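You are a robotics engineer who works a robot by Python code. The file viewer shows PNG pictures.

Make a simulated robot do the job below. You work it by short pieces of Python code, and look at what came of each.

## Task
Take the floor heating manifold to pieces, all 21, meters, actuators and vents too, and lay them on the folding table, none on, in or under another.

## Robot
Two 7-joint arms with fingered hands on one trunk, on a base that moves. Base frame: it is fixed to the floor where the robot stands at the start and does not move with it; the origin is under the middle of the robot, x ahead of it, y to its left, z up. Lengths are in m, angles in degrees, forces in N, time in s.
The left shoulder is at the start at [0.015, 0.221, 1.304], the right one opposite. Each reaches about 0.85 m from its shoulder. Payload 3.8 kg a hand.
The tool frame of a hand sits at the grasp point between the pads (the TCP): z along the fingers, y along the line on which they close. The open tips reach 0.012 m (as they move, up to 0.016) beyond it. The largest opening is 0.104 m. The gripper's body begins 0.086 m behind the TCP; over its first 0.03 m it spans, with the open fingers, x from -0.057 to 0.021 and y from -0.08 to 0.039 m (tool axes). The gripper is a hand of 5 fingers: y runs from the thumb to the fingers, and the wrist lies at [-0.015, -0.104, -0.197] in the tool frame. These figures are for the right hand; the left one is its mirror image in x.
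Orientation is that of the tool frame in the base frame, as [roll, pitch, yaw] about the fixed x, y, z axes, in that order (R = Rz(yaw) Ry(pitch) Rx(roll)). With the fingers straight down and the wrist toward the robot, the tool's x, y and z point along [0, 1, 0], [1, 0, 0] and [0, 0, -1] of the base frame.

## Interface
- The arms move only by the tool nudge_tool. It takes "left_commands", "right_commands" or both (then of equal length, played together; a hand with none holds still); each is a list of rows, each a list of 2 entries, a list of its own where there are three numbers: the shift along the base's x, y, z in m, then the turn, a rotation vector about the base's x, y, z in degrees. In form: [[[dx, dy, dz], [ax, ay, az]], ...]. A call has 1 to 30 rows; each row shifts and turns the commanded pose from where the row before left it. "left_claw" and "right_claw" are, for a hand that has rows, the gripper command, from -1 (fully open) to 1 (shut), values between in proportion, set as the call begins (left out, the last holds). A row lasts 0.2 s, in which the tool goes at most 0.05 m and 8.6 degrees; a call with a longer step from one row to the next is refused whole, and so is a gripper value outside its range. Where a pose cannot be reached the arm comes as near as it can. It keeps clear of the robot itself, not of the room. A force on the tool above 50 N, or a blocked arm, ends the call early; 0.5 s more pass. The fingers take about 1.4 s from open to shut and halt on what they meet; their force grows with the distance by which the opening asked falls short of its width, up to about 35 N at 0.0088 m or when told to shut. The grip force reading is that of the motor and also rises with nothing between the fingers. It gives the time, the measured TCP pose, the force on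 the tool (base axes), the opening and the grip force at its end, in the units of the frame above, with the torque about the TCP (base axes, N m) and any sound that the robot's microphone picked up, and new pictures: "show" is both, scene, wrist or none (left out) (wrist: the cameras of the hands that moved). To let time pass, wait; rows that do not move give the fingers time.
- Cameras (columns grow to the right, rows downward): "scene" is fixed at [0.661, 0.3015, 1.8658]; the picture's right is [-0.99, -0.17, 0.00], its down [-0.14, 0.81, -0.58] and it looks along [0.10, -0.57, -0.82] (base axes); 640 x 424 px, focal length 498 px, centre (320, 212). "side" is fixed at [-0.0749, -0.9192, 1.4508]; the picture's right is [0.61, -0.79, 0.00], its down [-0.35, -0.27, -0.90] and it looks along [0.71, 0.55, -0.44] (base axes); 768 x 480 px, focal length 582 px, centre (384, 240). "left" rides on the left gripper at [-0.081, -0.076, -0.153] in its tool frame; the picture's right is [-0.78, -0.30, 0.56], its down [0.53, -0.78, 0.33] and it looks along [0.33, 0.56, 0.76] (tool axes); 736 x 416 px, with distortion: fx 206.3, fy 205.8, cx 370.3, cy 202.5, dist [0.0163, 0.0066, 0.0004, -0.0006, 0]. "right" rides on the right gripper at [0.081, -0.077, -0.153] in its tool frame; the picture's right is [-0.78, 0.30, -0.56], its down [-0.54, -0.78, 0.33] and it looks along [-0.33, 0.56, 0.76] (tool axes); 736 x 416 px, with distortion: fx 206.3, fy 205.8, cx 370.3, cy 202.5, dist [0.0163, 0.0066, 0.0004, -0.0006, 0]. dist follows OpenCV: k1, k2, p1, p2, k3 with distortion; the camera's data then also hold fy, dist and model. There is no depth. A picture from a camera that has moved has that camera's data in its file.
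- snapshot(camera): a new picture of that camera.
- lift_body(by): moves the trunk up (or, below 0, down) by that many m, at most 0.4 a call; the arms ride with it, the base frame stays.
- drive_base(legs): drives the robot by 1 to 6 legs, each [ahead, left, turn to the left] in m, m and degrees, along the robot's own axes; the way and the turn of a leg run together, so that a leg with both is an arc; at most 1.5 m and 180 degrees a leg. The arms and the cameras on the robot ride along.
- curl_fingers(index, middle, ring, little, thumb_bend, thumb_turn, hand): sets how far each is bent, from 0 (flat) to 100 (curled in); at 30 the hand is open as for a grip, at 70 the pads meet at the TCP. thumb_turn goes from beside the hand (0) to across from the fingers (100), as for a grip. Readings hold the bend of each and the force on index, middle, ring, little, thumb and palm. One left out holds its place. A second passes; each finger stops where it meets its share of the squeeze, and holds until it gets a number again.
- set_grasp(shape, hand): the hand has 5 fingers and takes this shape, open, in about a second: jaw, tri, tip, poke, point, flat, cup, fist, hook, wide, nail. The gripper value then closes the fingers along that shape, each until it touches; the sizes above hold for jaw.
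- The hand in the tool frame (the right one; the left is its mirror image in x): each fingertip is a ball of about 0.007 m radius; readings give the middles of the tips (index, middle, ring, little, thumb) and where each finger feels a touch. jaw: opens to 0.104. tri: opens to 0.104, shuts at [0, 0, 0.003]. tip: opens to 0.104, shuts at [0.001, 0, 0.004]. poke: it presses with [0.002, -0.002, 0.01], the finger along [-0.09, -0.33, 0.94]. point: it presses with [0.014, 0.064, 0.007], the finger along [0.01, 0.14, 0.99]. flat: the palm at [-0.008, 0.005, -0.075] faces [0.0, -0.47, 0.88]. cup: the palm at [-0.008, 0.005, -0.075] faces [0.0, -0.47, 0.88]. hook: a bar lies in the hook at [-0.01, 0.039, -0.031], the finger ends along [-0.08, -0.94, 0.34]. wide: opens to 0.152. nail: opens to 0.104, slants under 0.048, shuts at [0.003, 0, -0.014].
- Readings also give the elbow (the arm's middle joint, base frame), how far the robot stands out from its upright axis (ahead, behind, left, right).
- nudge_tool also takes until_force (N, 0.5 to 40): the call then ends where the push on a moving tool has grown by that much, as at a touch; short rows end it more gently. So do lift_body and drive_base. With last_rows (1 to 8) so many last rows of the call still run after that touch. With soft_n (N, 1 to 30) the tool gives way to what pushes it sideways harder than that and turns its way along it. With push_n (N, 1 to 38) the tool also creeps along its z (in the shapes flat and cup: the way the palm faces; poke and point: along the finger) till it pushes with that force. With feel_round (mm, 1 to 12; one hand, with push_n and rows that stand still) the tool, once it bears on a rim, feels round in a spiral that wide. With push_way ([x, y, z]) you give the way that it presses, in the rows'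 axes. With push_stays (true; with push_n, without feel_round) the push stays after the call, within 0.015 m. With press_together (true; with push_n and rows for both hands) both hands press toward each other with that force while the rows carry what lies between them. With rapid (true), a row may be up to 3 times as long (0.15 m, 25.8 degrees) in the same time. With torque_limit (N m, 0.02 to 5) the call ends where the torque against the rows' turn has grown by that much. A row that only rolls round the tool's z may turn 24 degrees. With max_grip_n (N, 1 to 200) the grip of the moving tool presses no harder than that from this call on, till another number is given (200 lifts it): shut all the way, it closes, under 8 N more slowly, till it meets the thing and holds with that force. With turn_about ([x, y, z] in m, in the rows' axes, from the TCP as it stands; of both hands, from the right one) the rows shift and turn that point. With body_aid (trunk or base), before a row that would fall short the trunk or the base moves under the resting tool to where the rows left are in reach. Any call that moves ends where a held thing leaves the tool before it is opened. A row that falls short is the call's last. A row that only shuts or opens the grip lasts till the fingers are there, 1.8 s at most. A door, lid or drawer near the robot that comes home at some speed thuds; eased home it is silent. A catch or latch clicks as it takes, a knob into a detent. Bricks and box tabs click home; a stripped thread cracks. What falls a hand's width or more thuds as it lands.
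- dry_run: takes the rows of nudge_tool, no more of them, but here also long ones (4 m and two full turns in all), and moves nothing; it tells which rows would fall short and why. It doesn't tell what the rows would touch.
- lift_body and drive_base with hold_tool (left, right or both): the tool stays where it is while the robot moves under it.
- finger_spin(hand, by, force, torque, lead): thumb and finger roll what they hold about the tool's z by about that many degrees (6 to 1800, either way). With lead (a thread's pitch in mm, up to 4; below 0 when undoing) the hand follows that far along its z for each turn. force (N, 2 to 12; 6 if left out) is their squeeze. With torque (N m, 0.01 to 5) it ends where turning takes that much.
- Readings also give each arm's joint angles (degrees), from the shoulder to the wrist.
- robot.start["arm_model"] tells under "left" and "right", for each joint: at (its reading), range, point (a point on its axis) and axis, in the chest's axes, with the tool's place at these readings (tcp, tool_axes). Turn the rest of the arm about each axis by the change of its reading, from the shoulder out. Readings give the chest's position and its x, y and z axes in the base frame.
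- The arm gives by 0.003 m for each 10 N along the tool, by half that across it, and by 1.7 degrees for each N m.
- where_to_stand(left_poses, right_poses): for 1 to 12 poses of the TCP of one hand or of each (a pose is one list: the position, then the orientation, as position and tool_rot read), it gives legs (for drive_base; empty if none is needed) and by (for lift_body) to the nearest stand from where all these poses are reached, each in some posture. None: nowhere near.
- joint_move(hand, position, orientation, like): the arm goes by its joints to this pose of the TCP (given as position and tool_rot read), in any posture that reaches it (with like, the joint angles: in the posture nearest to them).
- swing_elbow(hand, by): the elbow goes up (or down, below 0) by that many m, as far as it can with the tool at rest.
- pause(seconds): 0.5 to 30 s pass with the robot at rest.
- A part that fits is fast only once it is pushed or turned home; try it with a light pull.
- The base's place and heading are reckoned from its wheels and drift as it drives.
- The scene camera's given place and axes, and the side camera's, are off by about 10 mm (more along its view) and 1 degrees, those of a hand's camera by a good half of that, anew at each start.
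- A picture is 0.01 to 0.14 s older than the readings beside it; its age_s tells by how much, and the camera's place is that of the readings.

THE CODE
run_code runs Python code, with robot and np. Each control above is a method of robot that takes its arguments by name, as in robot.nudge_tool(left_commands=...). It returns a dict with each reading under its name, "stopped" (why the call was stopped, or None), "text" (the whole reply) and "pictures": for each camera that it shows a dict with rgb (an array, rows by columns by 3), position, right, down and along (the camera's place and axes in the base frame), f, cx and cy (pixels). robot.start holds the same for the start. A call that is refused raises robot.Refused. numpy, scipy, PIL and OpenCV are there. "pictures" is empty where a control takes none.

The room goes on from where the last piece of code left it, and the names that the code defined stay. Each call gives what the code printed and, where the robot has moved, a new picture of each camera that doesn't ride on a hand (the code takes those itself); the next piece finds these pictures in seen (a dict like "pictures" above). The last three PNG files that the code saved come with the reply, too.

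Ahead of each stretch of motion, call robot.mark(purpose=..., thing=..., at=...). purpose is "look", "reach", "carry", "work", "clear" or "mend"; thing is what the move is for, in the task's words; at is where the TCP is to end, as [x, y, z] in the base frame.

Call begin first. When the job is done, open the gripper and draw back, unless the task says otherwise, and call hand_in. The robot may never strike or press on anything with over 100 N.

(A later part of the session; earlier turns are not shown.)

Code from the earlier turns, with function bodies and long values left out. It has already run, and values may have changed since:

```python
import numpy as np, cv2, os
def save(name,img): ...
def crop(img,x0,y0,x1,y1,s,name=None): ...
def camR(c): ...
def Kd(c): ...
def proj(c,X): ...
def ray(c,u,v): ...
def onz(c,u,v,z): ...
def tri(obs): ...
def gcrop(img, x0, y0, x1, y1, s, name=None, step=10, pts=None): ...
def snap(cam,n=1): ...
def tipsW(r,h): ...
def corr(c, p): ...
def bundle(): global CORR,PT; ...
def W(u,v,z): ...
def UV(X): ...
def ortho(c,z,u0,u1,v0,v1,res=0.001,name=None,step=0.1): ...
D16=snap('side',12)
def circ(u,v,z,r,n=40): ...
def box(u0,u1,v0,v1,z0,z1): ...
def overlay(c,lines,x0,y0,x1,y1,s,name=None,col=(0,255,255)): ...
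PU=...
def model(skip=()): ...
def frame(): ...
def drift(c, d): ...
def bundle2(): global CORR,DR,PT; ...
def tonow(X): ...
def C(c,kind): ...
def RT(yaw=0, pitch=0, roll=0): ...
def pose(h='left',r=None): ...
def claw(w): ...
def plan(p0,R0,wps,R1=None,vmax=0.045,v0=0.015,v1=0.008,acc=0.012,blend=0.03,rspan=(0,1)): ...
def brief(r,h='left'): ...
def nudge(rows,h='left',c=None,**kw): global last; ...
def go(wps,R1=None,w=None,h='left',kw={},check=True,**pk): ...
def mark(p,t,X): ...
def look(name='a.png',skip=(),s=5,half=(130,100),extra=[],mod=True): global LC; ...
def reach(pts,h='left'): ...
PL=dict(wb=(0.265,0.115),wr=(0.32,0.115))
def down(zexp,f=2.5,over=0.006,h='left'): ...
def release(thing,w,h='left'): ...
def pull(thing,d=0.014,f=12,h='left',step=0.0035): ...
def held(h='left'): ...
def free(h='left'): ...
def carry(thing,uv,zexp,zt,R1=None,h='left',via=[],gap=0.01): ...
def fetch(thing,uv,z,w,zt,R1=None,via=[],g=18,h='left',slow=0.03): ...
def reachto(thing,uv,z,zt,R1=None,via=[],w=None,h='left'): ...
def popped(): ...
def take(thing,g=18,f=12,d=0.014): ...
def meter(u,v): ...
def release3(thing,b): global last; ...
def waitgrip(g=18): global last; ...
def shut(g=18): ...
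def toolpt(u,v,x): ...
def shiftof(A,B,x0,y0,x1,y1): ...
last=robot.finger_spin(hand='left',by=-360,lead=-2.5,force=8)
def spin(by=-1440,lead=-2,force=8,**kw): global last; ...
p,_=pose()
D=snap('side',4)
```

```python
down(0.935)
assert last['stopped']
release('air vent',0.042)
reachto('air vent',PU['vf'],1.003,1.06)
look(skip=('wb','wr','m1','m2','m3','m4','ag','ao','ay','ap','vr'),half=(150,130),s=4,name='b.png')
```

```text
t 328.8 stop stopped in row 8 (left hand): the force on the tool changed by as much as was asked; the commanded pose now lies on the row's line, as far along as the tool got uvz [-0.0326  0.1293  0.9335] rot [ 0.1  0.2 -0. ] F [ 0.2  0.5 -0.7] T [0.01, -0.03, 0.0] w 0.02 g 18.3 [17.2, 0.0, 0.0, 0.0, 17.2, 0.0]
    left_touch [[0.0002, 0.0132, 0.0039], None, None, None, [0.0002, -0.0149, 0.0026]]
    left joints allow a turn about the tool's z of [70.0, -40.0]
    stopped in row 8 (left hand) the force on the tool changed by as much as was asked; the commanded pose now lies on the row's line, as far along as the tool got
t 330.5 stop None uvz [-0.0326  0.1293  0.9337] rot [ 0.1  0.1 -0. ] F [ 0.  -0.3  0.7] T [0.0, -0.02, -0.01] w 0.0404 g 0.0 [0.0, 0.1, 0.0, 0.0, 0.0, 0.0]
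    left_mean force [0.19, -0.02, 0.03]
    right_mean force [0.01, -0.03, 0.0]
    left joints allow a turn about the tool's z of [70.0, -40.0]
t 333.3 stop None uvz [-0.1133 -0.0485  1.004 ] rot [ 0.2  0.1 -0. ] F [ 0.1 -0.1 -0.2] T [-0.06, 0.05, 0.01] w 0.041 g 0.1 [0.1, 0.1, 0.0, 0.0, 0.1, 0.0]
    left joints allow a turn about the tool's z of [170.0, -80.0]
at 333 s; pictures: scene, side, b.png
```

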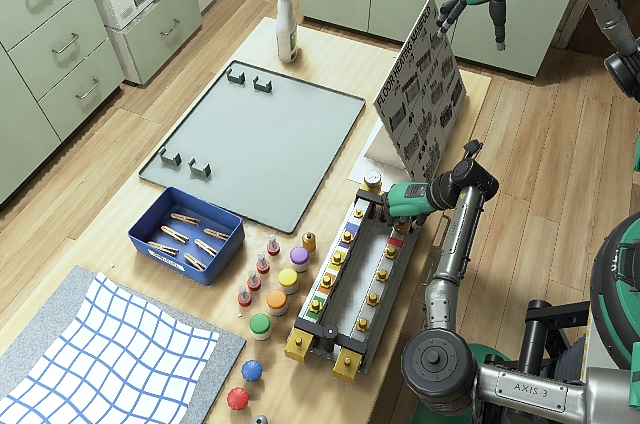

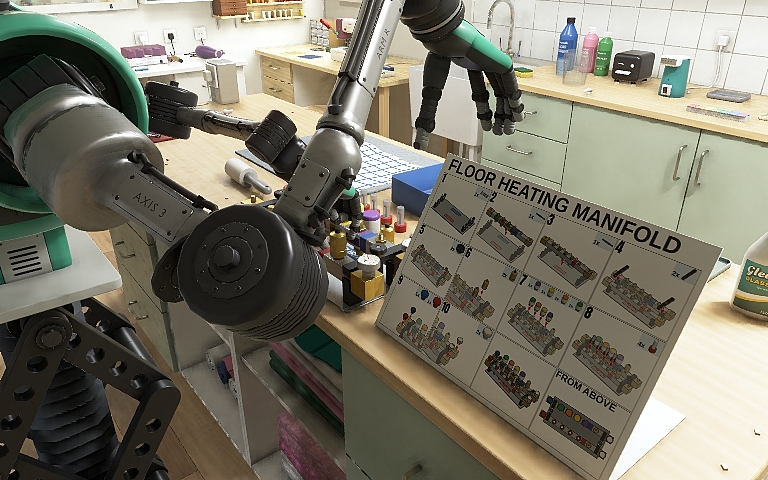

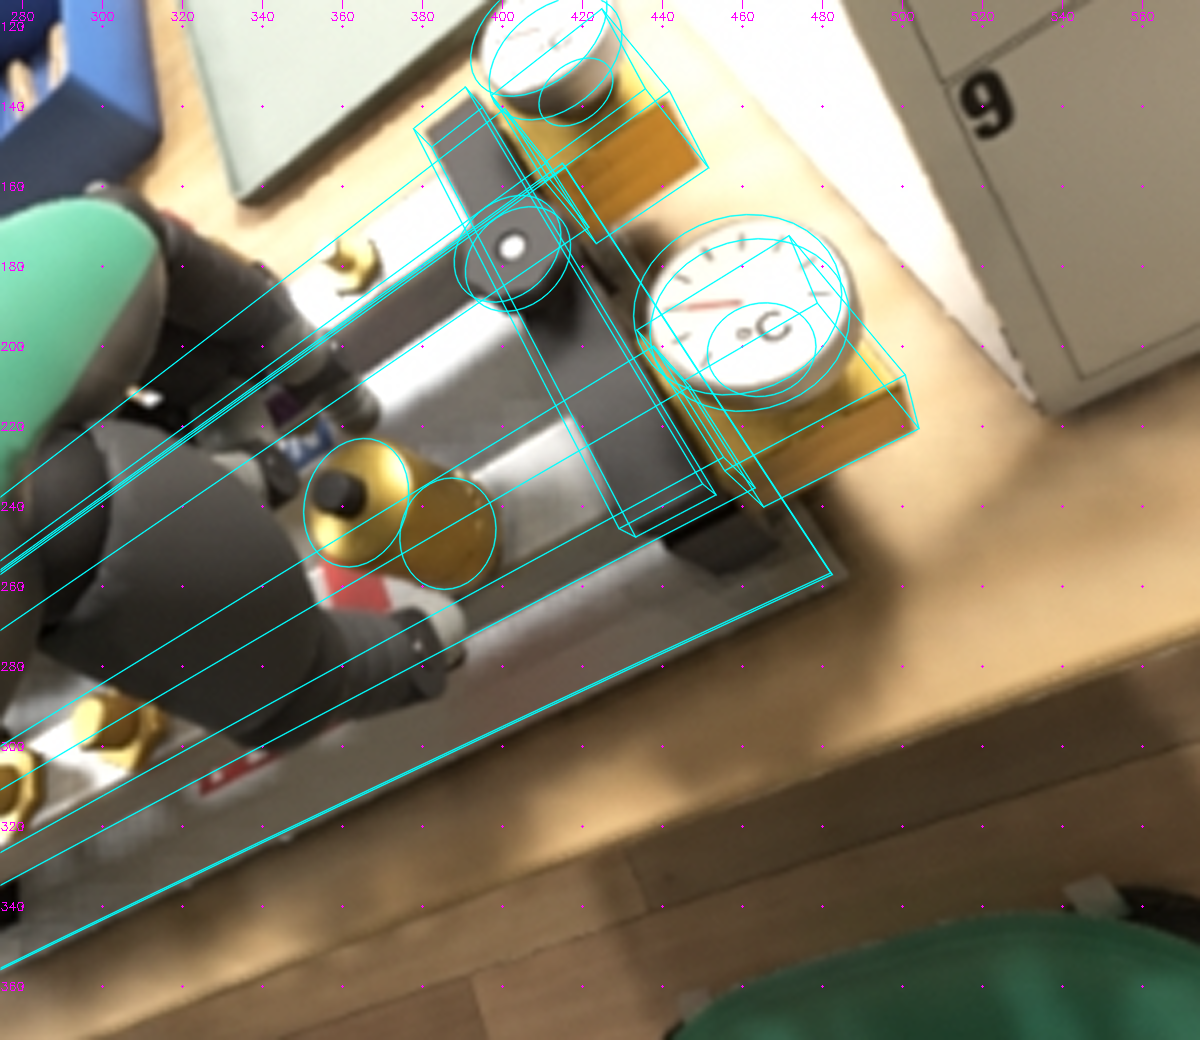

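```python
mark('work','air vent',W(*PU['vf'],1.016))
spin(by=-1800,lead=-1.6)
if last['stopped'] is None: spin(by=-1800,lead=-1.6)
look(mod=False,half=(100,80),s=6)
```

```text
t 404.5 stop None uvz [-0.1141 -0.05    1.0067] rot [-0.6 -0.2 60.6] F [ 0.5  0.4 -1. ] T [-0.02, 0.0, -0.02] w 0.0317 g 0.0 [0.0, 0.0, 0.0, 0.0, 0.0, 0.1]
    left_mean force [0.05, 0.01, -0.02]
    right_mean force [-0.08, 0.01, 0.08]
    fingers rolled -781.0
    strokes 6
[[-0.0003, 0.0243, 0.0041], [0.0089, -0.004, -0.0478], [0.0256, -0.0071, -0.0558], [0.036, -0.0074, -0.0629], [0.0001, -0.0251, 0.0038]]
t 477.3 stop it has come off its thread and is still held uvz [-0.1128 -0.0501  1.0167] rot [-0.4 -0.6 70.2] F [ 0.   0.2 -1.3] T [0.01, 0.02, 0.01] w 0.0234 g 7.9 [7.2, 0.0, 0.1, 0.0, 7.2, 0.0]
    left_touch [[0.0006, 0.0144, 0.0039], None, None, None, [0.0001, -0.0153, 0.0029]]
    fingers rolled -910.0
    strokes 6
[[-0.0003, 0.0179, 0.0037], [0.008, -0.0025, -0.0575], [0.0249, -0.0059, -0.0654], [0.036, -0.0051, -0.0714], [-0.0001, -0.0204, 0.003]]
at 477 s; pictures: scene, side, a.png
```

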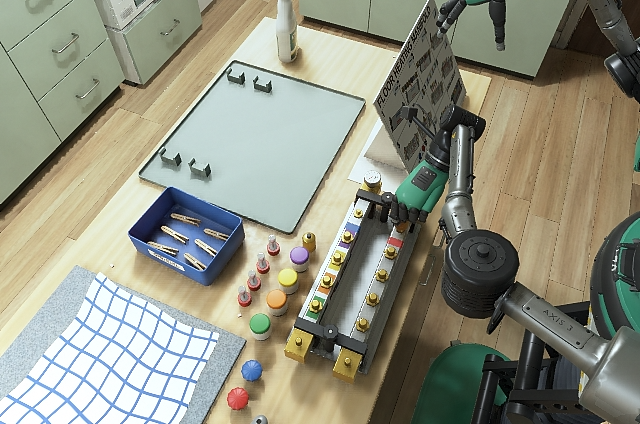

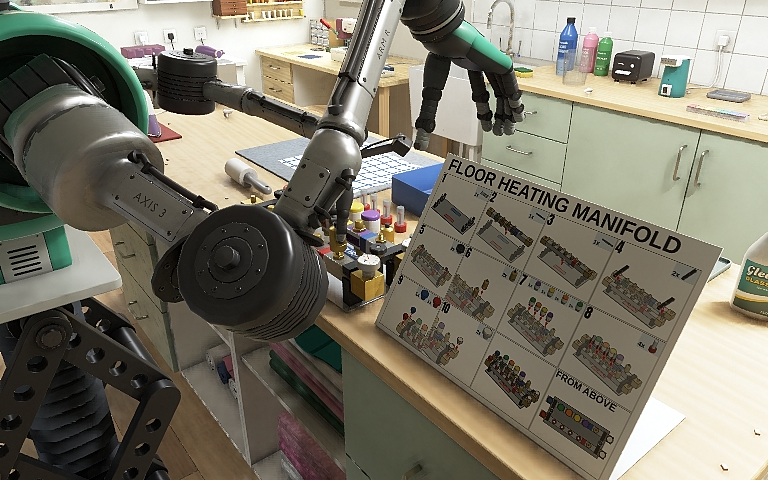

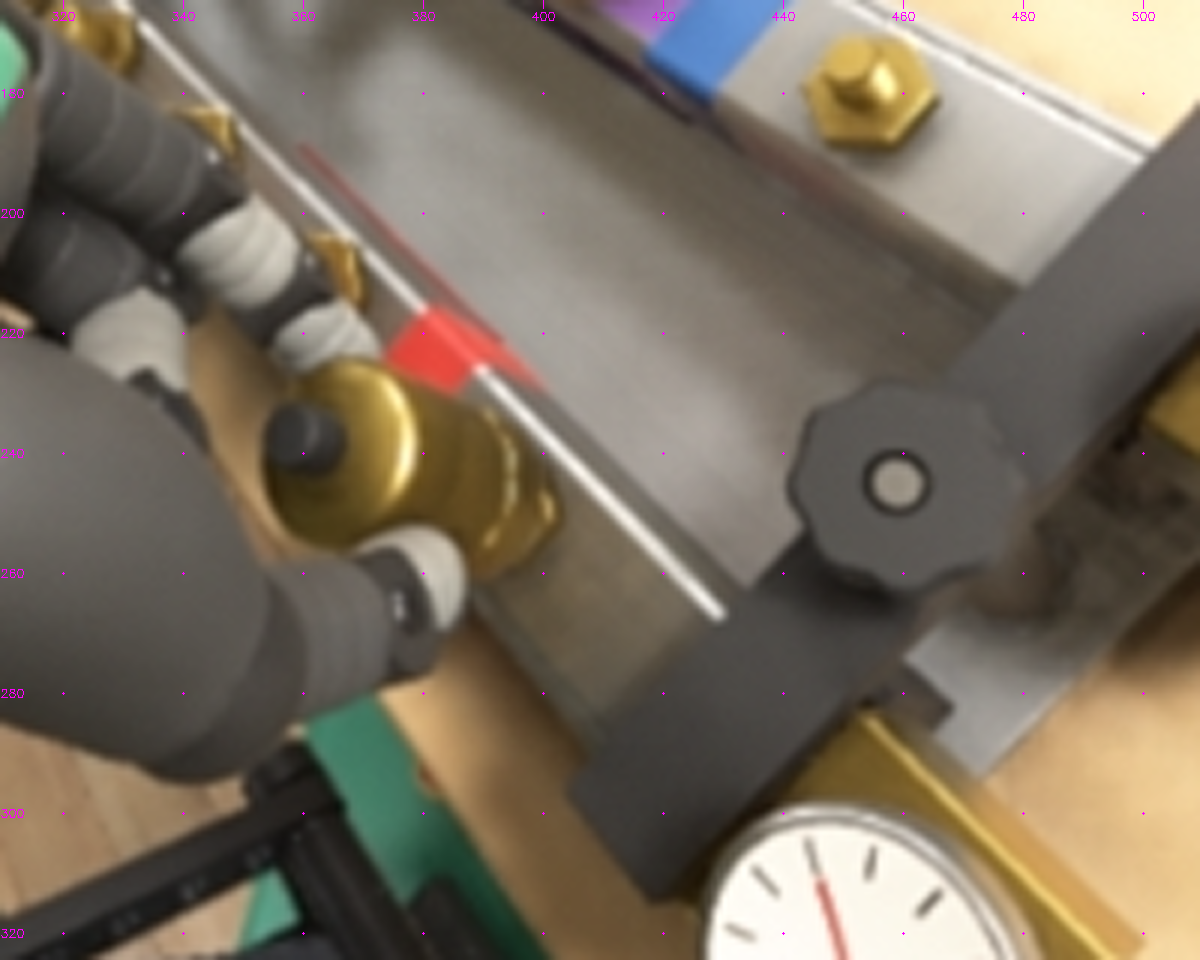

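```python
p,_=pose(); mark('carry','air vent',W(*PL['vf'],0.934))
go([np.r_[p[:2],1.06],W(-0.085,0.03,1.06),W(*PL['vf'],1.05),W(*PL['vf'],0.945)],RT(),blend=0.03,rspan=(0.08,0.55),v0=0.008)
assert held()
down(0.934)
look(mod=False,half=(150,130),s=4)
```

```text
t 480.6 stop None uvz [-0.0772  0.1306  0.9452] rot [0.4 0.  0.1] F [ 1.  -0.3 -1.1] T [-0.02, 0.05, 0.0] w 0.0212 g 18.4 [16.3, 0.0, 0.0, 0.1, 16.3, 0.1]
    left_touch [[0.0016, 0.0148, 0.0037], None, None, None, [-0.0006, -0.0136, 0.0027]]
    left joints allow a turn about the tool's z of [70.0, -30.0]
t 482.2 stop stopped in row 5 (left hand): the force on the tool changed by as much as was asked; the commanded pose now lies on the row's line, as far along as the tool got uvz [-0.0776  0.1306  0.9335] rot [ 0.3 -0.1  0.1] F [ 1.  -0.1 -0.3] T [0.01, 0.0, 0.01] w 0.0212 g 17.8 [16.7, 0.0, 0.0, 0.0, 16.5, 0.1]
    left_touch [[0.0012, 0.0132, 0.0037], None, None, None, [0.0, -0.0138, 0.0033]]
    left joints allow a turn about the tool's z of [60.0, -30.0]
    stopped in row 5 (left hand) the force on the tool changed by as much as was asked; the commanded pose now lies on the row's line, as far along as the tool got
at 482 s; pictures: scene, side, a.png
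```

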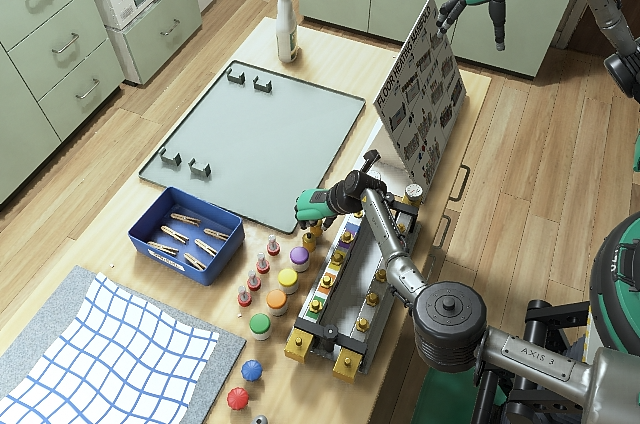

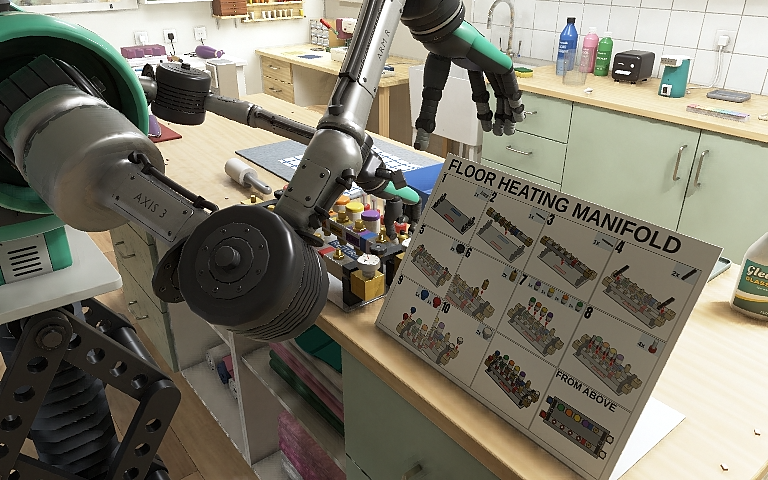

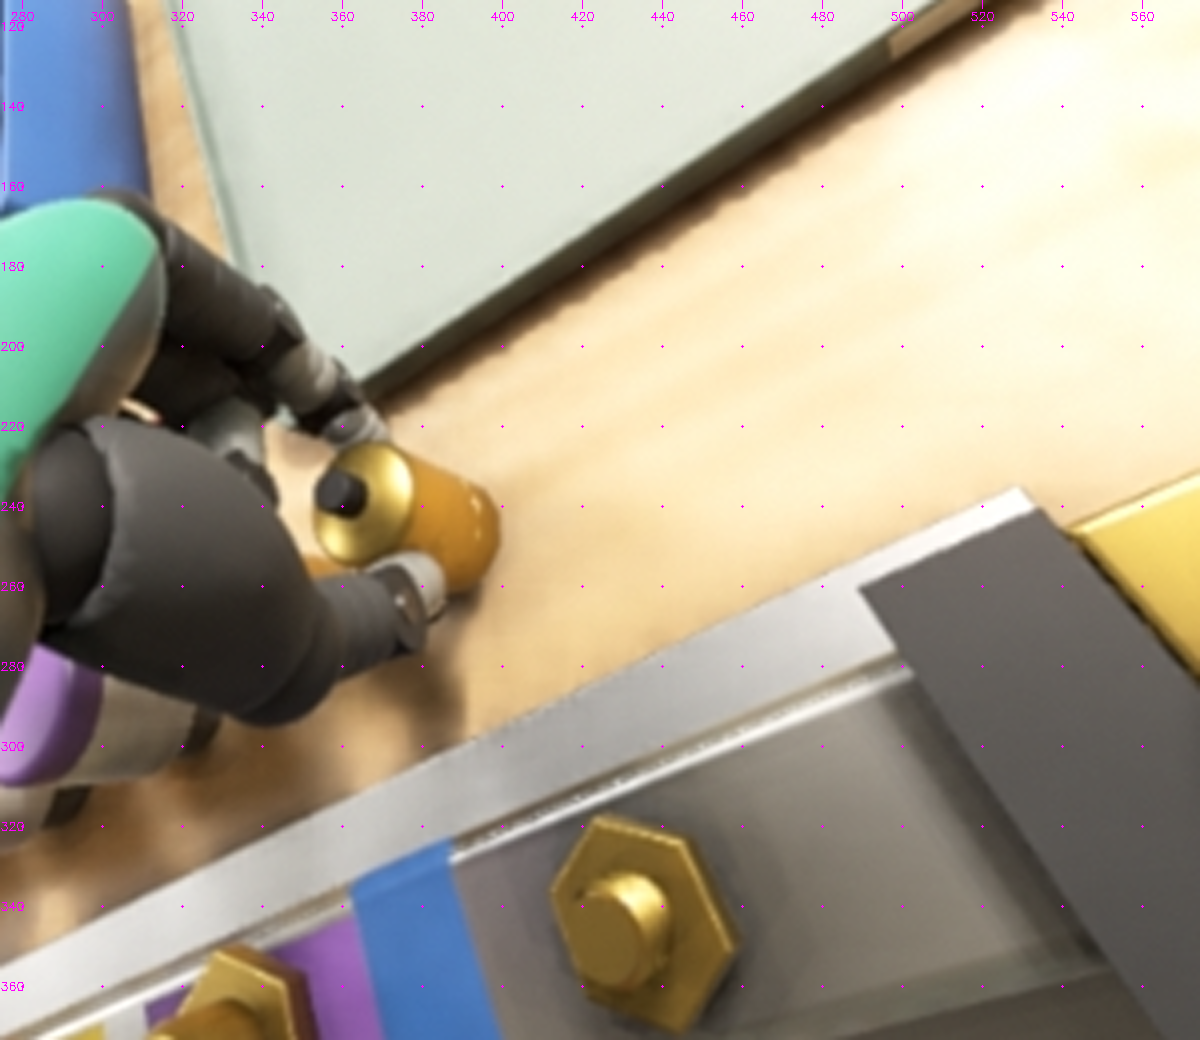

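```python
PL.update(Tr=(-0.128,0.132),Tf=(0.262,-0.035),nL=(0.255,0.04),nR=(0.298,0.04))
PU.update(Tr=(-0.1997,0.0472),Tf=(-0.2003,-0.0484))
print(reach([(W(-0.078,0.13,1.04),RT(0)),(W(*PU['Tr'],1.04),RT(-15)),(W(*PU['Tr'],0.994),RT(-15)),(W(*PU['Tr'],1.04),RT(-15)),(W(*PL['Tr'],1.03),RT(-15)),(W(*PL['Tr'],0.917),RT(-15))]))
release('air vent',0.054)
reachto('thermometer',PU['Tr'],0.9945,1.04,RT(-15))
look(skip=('wb','wr','m1','m2','m3','m4','ag','ao','ay','ap','vr','vf'),half=(100,80),s=6,name='b.png')
```

```text
every row is in reach
t 483.9 stop None uvz [-0.0772  0.1304  0.933 ] rot [0.3 0.  0.1] F [-0.7  0.2 -0.6] T [-0.03, 0.0, 0.01] w 0.0539 g 0.1 [0.0, 0.0, 0.0, 0.0, 0.1, 0.1]
    left_mean force [-0.04, -0.4, 0.15]
    right_mean force [0.06, 0.01, -0.11]
    left joints allow a turn about the tool's z of [60.0, -30.0]
t 486.3 stop None uvz [-0.2006  0.0471  0.9939] rot [ -0.2  -0.2 -14.9] F [-0.6 -0.8 -0.2] T [0.0, 0.0, 0.0] w 0.0541 g 0.0 [0.0, 0.0, 0.0, 0.1, 0.1, 0.1]
    left joints allow a turn about the tool's z of [70.0, -30.0]
at 486 s; pictures: scene, side, b.png
```

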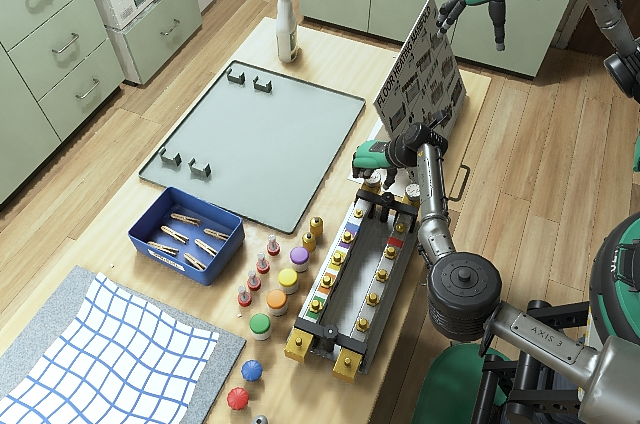

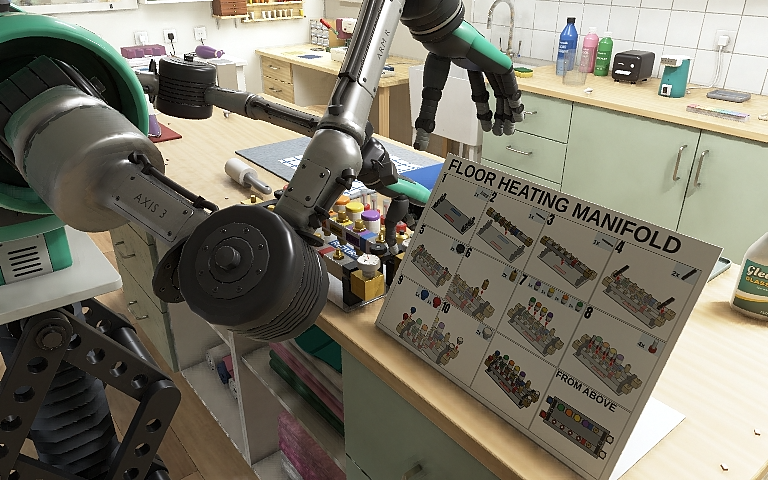

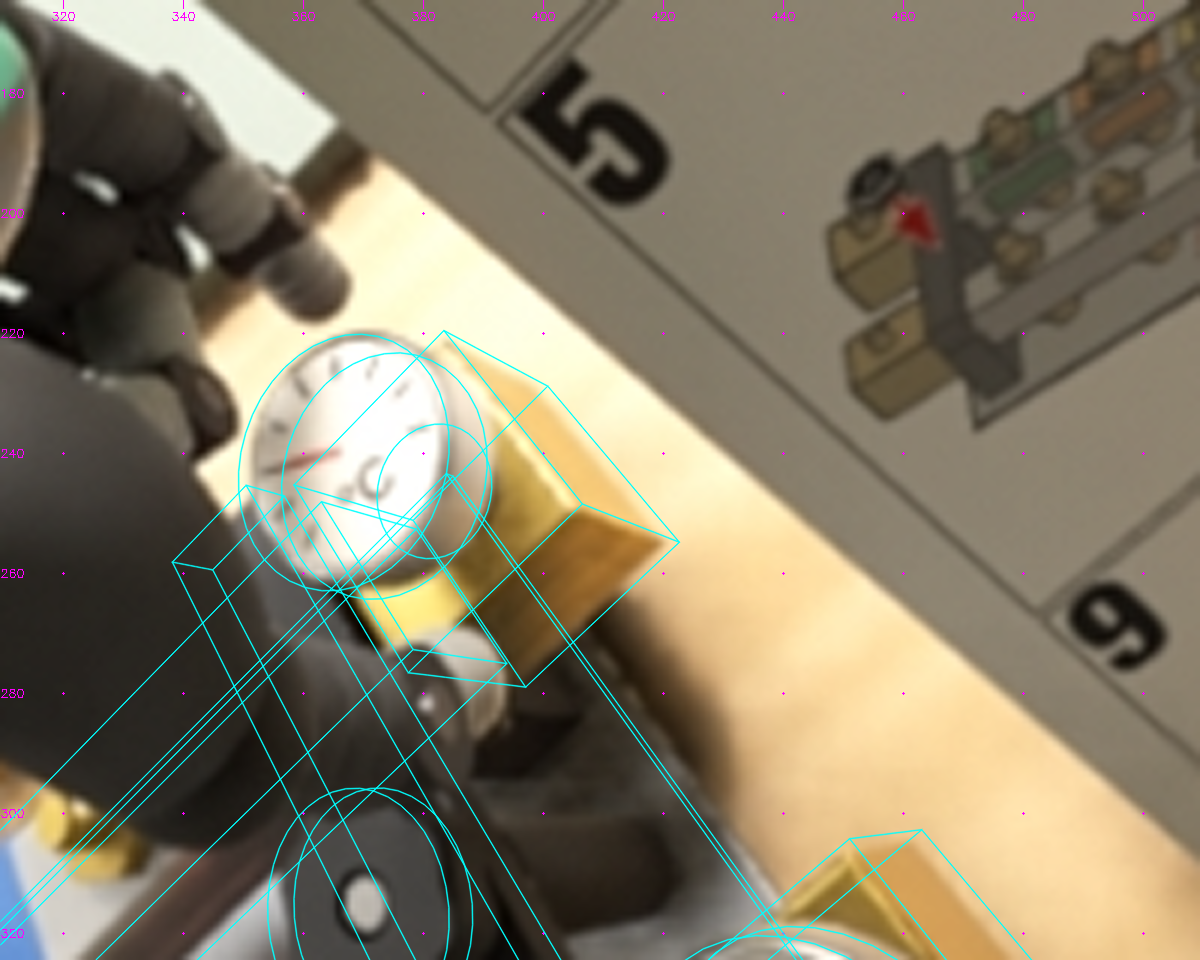

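```python
ok=take('thermometer',g=16); print(ok)
look(mod=False,half=(100,80),s=6)
```

```text
t 488.0 stop None uvz [-0.2007  0.0483  0.9941] rot [ -0.1  -0.4 -14.8] F [ 0.8  2.5 -0.3] T [-0.05, -0.05, 0.02] w 0.031 g 16.5 [16.0, 0.0, 0.0, 0.0, 13.8, 0.0]
    left_mean force [0.54, -0.1, 0.19]
    left_touch [[-0.0015, 0.0178, 0.0051], None, None, None, [-0.0011, -0.0197, 0.0032]]
    right_mean force [-0.02, 0.03, 0.01]
    left joints allow a turn about the tool's z of [70.0, -30.0]
t 489.3 stop None uvz [-0.1996  0.0462  1.011 ] rot [ -0.1  -0.3 -14.9] F [ 0.7  0.3 -0.5] T [0.0, -0.03, 0.0] w 0.0302 g 15.5 [15.0, 0.0, 0.0, 0.0, 15.0, 0.0]
    left_touch [[-0.0023, 0.0172, 0.0035], None, None, None, [-0.0003, -0.0198, 0.003]]
    left joints allow a turn about the tool's z of [80.0, -30.0]
    heard pop
True
at 489 s; pictures: scene, side, a.png
```

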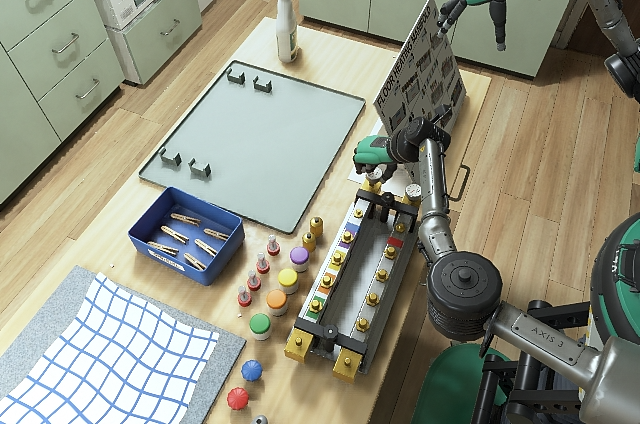

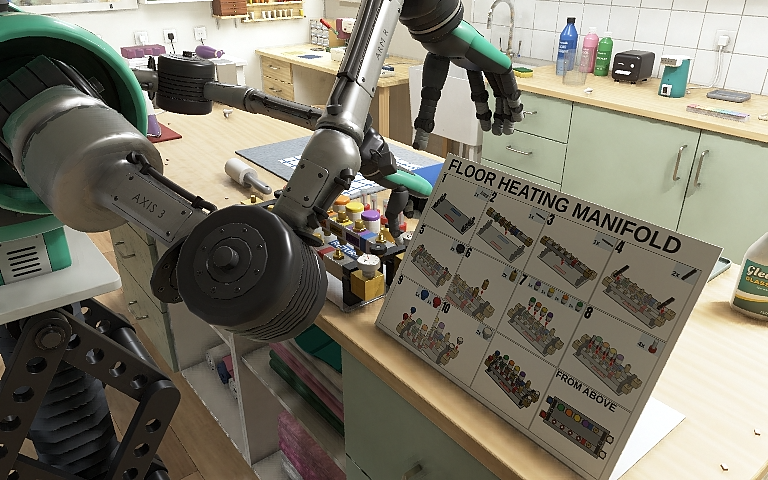

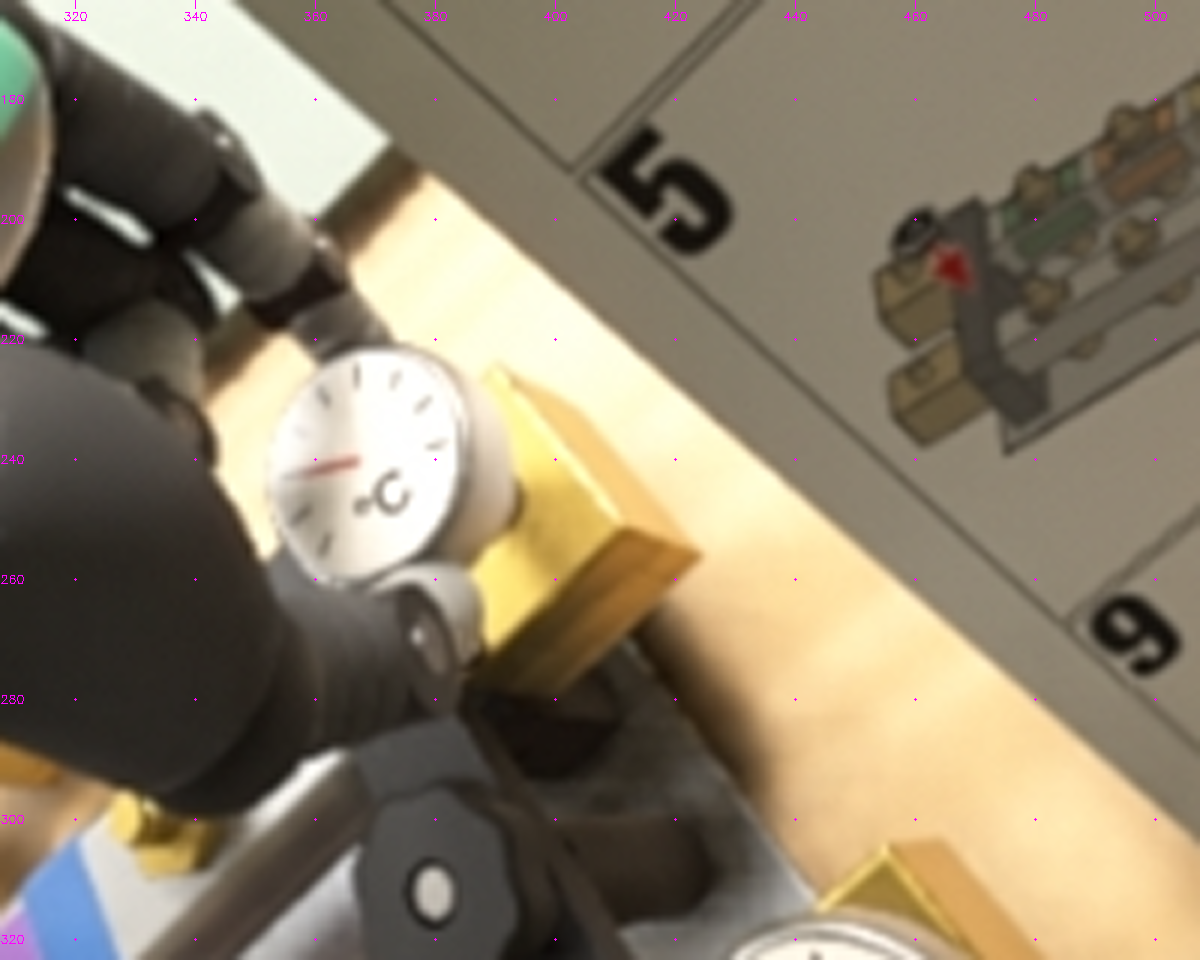

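```python
carry('thermometer',PL['Tr'],0.9235,1.035,RT(-15))
look(mod=False,half=(150,130),s=4)
```

```text
t 491.2 stop None uvz [-0.1299  0.1343  0.9299] rot [ -0.2   0.3 -14.9] F [-0.7 -0.4  0.4] T [0.02, 0.0, 0.03] w 0.0296 g 16.2 [14.7, 0.0, 0.0, 0.0, 14.9, 0.0]
    left_touch [[-0.0005, 0.0173, 0.0045], None, None, None, [-0.0011, -0.02, 0.0039]]
    left joints allow a turn about the tool's z of [30.0, -20.0]
t 492.6 stop stopped in row 4 (left hand): the force on the tool changed by as much as was asked; the commanded pose now lies on the row's line, as far along as the tool got uvz [-0.1284  0.1339  0.9242] rot [ -0.2   0.2 -14.9] F [ 0.1  0.5 -0.8] T [-0.06, 0.02, 0.02] w 0.0293 g 16.1 [15.1, 0.0, 0.0, 0.0, 15.2, 0.0]
    left_touch [[-0.0001, 0.0173, 0.0032], None, None, None, [-0.0001, -0.0199, 0.0027]]
    left joints allow a turn about the tool's z of [30.0, -20.0]
    stopped in row 4 (left hand) the force on the tool changed by as much as was asked; the commanded pose now lies on the row's line, as far along as the tool got
at 493 s; pictures: scene, side, a.png
```

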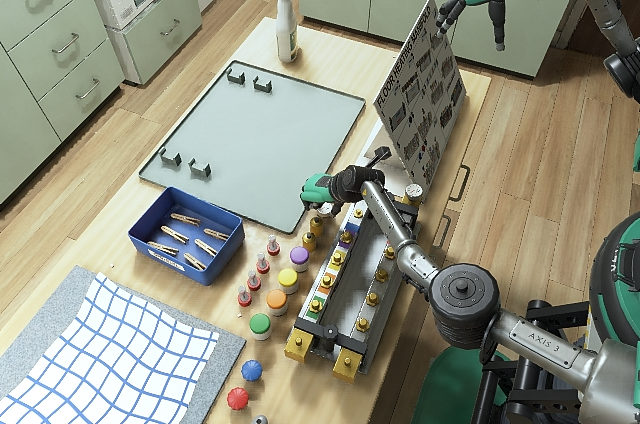

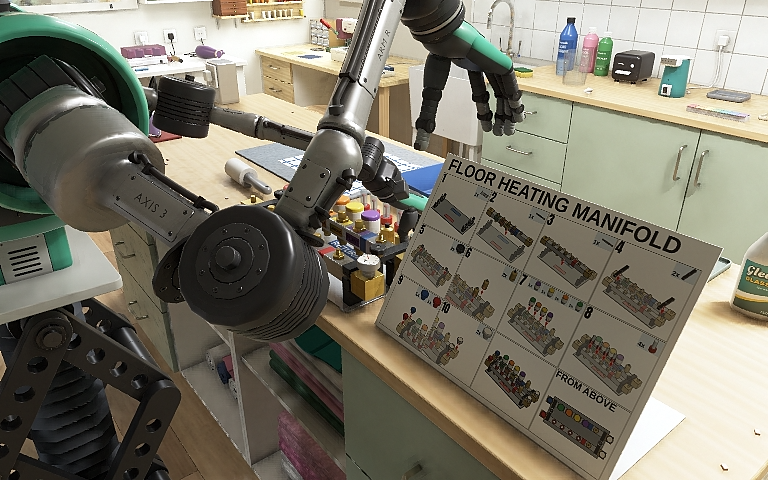

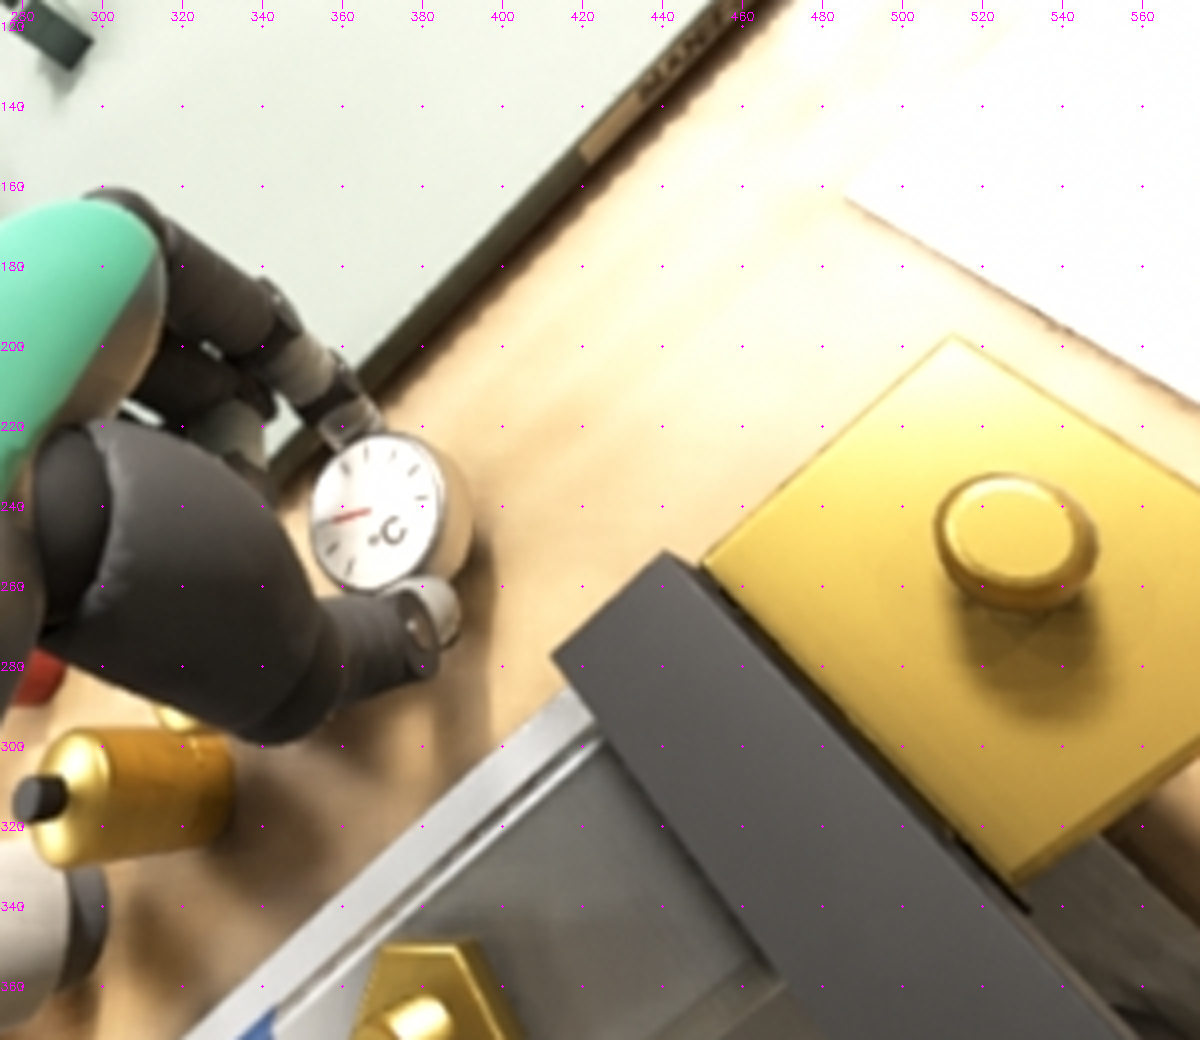

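```python
release('thermometer',0.052)
assert max(last['left_finger forces'])<0.6
reachto('thermometer',PU['Tf'],0.9945,1.04,RT(-5))
if take('thermometer',g=16):
    carry('thermometer',PL['Tf'],0.924,1.045,RT(0))
look(mod=False,half=(150,130),s=4)
```

```text
t 494.3 stop None uvz [-0.1289  0.1341  0.9237] rot [ -0.2   0.2 -14.9] F [ 0.5  0.2 -0.3] T [-0.02, 0.0, 0.0] w 0.0514 g 0.0 [0.1, 0.0, 0.0, 0.0, 0.0, 0.0]
    left_mean force [-0.01, 0.12, 0.4]
    right_mean force [-0.06, -0.08, 0.11]
    left joints allow a turn about the tool's z of [30.0, -20.0]
t 496.9 stop None uvz [-0.2006 -0.0488  0.9954] rot [ 0.   0.1 -5. ] F [-0.1  0.   0.4] T [0.01, 0.02, 0.01] w 0.0515 g 0.0 [0.0, 0.0, 0.0, 0.1, 0.0, 0.1]
    left joints allow a turn about the tool's z of [130.0, -30.0]
t 498.6 stop None uvz [-0.2009 -0.0483  0.9953] rot [-0.1  0.  -5.1] F [-1.6  2.   1.2] T [-0.03, -0.03, -0.08] w 0.0305 g 15.5 [15.5, 0.1, 0.0, 0.0, 14.2, 0.0]
    left_mean force [0.82, -0.36, 0.0]
    left_touch [[0.0019, 0.0178, 0.0043], None, None, None, [-0.0004, -0.0191, 0.0027]]
    right_mean force [0.06, 0.1, 0.1]
    left joints allow a turn about the tool's z of [130.0, -30.0]
t 500.5 stop None uvz [-0.1997 -0.0494  1.008 ] rot [-0.1  0.  -5.1] F [-0.   0.4 -0.4] T [-0.05, 0.01, 0.02] w 0.0297 g 16.5 [14.6, 0.0, 0.0, 0.1, 14.7, 0.0]
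    left_touch [[0.0018, 0.0172, 0.0045], None, None, None, [-0.0005, -0.019, 0.0029]]
    left joints allow a turn about the tool's z of [130.0, -30.0]
    heard pop
t 504.9 stop None uvz [ 0.2614 -0.0353  0.9347] rot [-0.   0.4  0.1] F [-0.7 -0.2 -0.5] T [-0.03, 0.02, 0.01] w 0.0298 g 16.3 [15.4, 0.0, 0.0, 0.0, 15.2, 0.0]
    left_touch [[-0.0003, 0.0187, 0.005], None, None, None, [0.0002, -0.0184, 0.0029]]
    left joints allow a turn about the tool's z of [30.0, -120.0]
t 506.4 stop stopped in row 5 (left hand): the force on the tool changed by as much as was asked; the commanded pose now lies on the row's line, as far along as the tool got uvz [ 0.2616 -0.0336  0.9255] rot [-0.   0.3  0.1] F [0.2 0.1 0.7] T [-0.05, -0.02, -0.02] w 0.0299 g 16.0 [15.1, 0.0, 0.1, 0.1, 15.2, 0.0]
    left_touch [[0.0003, 0.0181, 0.0047], None, None, None, [-0.0001, -0.0194, 0.0032]]
    left joints allow a turn about the tool's z of [30.0, -120.0]
    stopped in row 5 (left hand) the force on the tool changed by as much as was asked; the commanded pose now lies on the row's line, as far along as the tool got
at 506 s; pictures: scene, side, a.png
```

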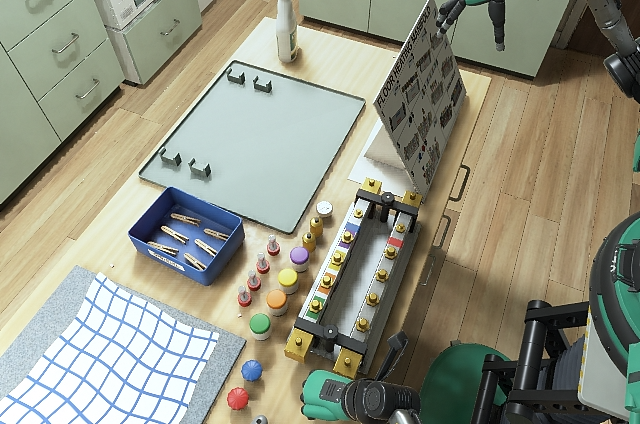

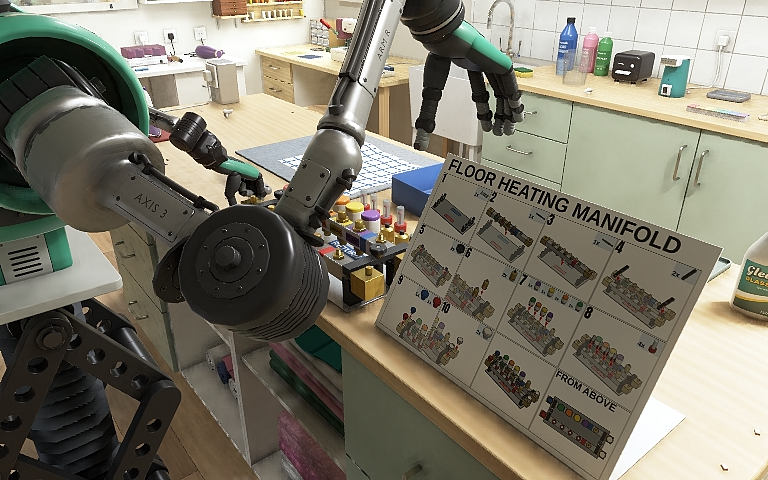

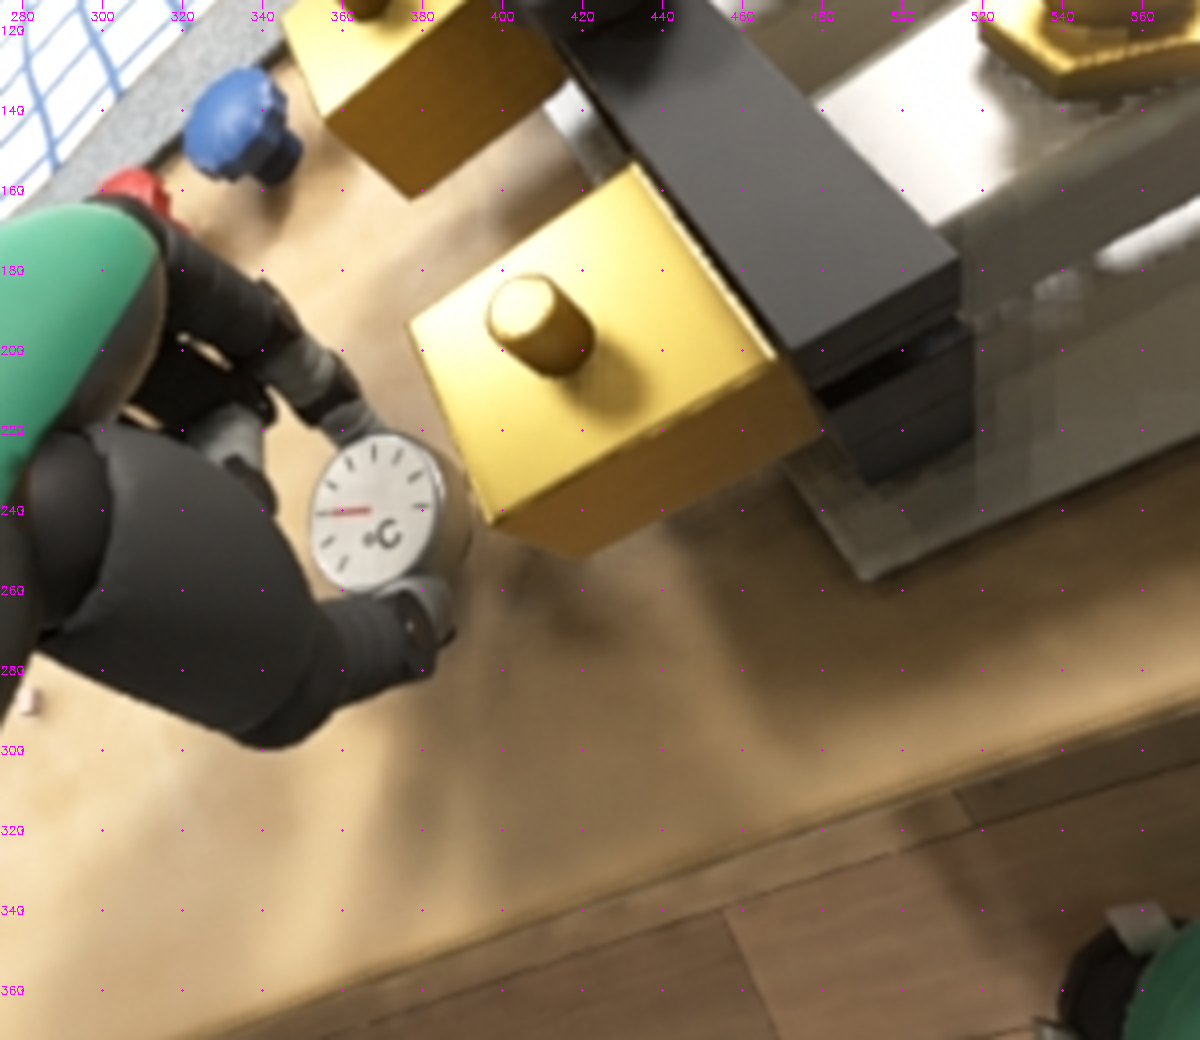

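```python
print(UV(last['left_elbow']),last['left_joint angles'])
release('thermometer',0.048)
reachto('clamp nut',PU['nL'],0.9925,1.025)
print(UV(last['left_elbow']),last['left_joint angles'])
GONE=('wb','wr','m1','m2','m3','m4','ag','ao','ay','ap','vr','vf','Tr','Tf')
look(skip=GONE,half=(100,80),s=6,name='b.png')
```

```text
[ 0.4934175  -0.35114124  1.2485    ] [64.0, 73.2, -92.5, 119.2, 31.3, -50.6, 70.1]
t 507.9 stop None uvz [ 0.2616 -0.0339  0.9254] rot [-0.   0.3  0.1] F [ 0.3 -0.1 -0.6] T [0.0, -0.01, -0.03] w 0.0479 g 0.1 [0.0, 0.0, 0.0, 0.1, 0.1, 0.1]
    left_mean force [-0.04, 0.14, 0.22]
    right_mean force [-0.09, -0.11, 0.08]
    left joints allow a turn about the tool's z of [30.0, -120.0]
t 510.2 stop None uvz [ 1.653e-01 -9.000e-04  9.921e-01] rot [ 0.2 -0.1  0.2] F [-0.1  0.3 -0.4] T [0.0, -0.02, 0.01] w 0.0479 g 0.0 [0.1, 0.0, 0.0, 0.0, 0.1, 0.1]
    left joints allow a turn about the tool's z of [220.0, -110.0]
[ 0.45407841 -0.28225811  1.2399    ] [70.8, 57.7, -87.2, 118.6, 38.0, -67.8, 71.8]
at 510 s; pictures: scene, side, b.png
```

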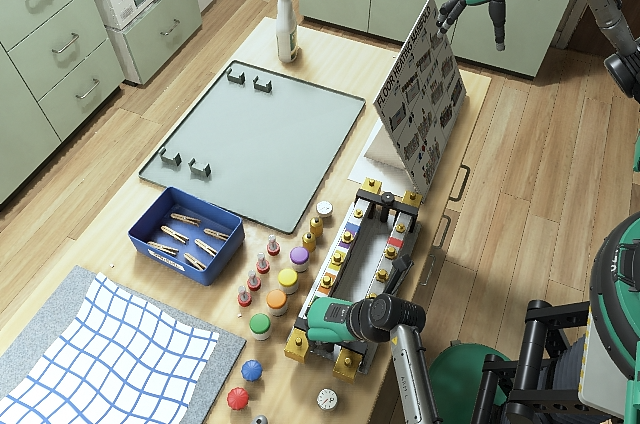

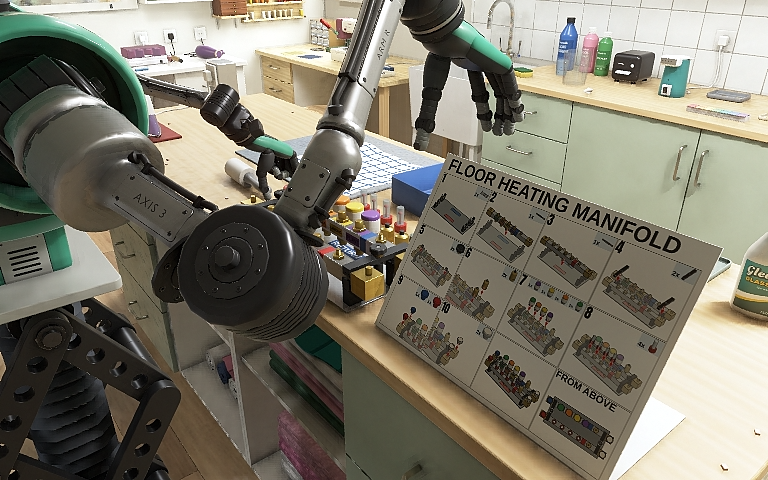

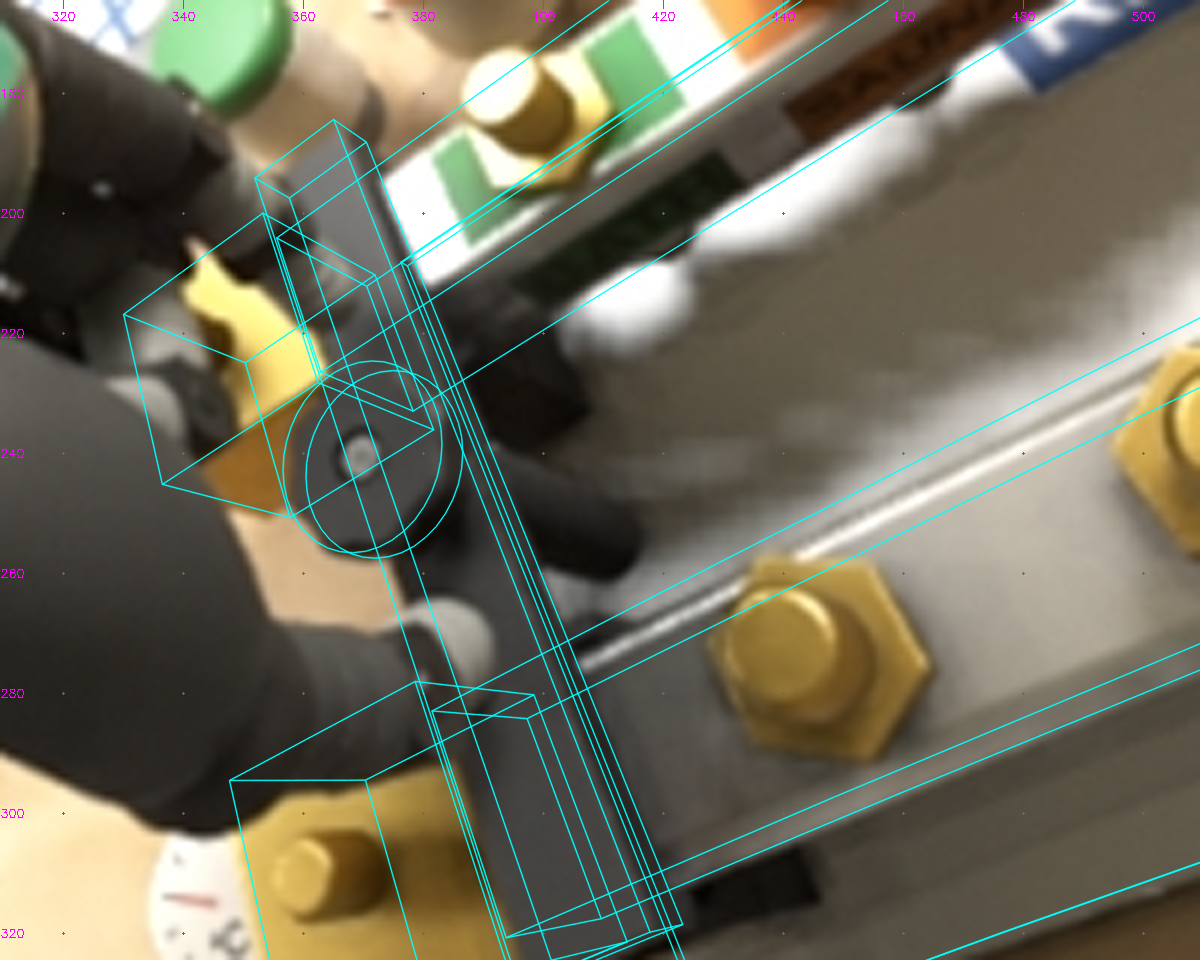

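```python
mark('work','clamp nut',W(*PU['nL'],1.003))
spin(by=-720,lead=-1.25)
look(skip=GONE,half=(100,80),s=6,name='b.png')
D=snap('side',4); save('a.png',np.hstack([gcrop(D16['rgb'],260,170,305,215,14),gcrop(D['rgb'],260,170,305,215,14)]))
```

```text
t 584.3 stop None uvz [ 1.64e-01 -2.00e-04  9.95e-01] rot [-1.2 -0.6  0.3] F [-0.7 -0.   0.6] T [0.0, 0.0, 0.01] w 0.0323 g 0.2 [0.0, 0.0, 0.1, 0.0, 0.0, 0.0]
    left_mean force [0.0, 0.03, -0.02]
    right_mean force [-0.05, 0.02, 0.07]
    fingers rolled -720.0
    strokes 8
[[-0.0002, 0.0233, 0.0036], [0.0089, -0.0043, -0.0481], [0.025, -0.0066, -0.055], [0.0356, -0.0081, -0.0615], [0.0001, -0.0244, 0.0021]]
at 584 s; pictures: scene, side, b.png, a.png
```

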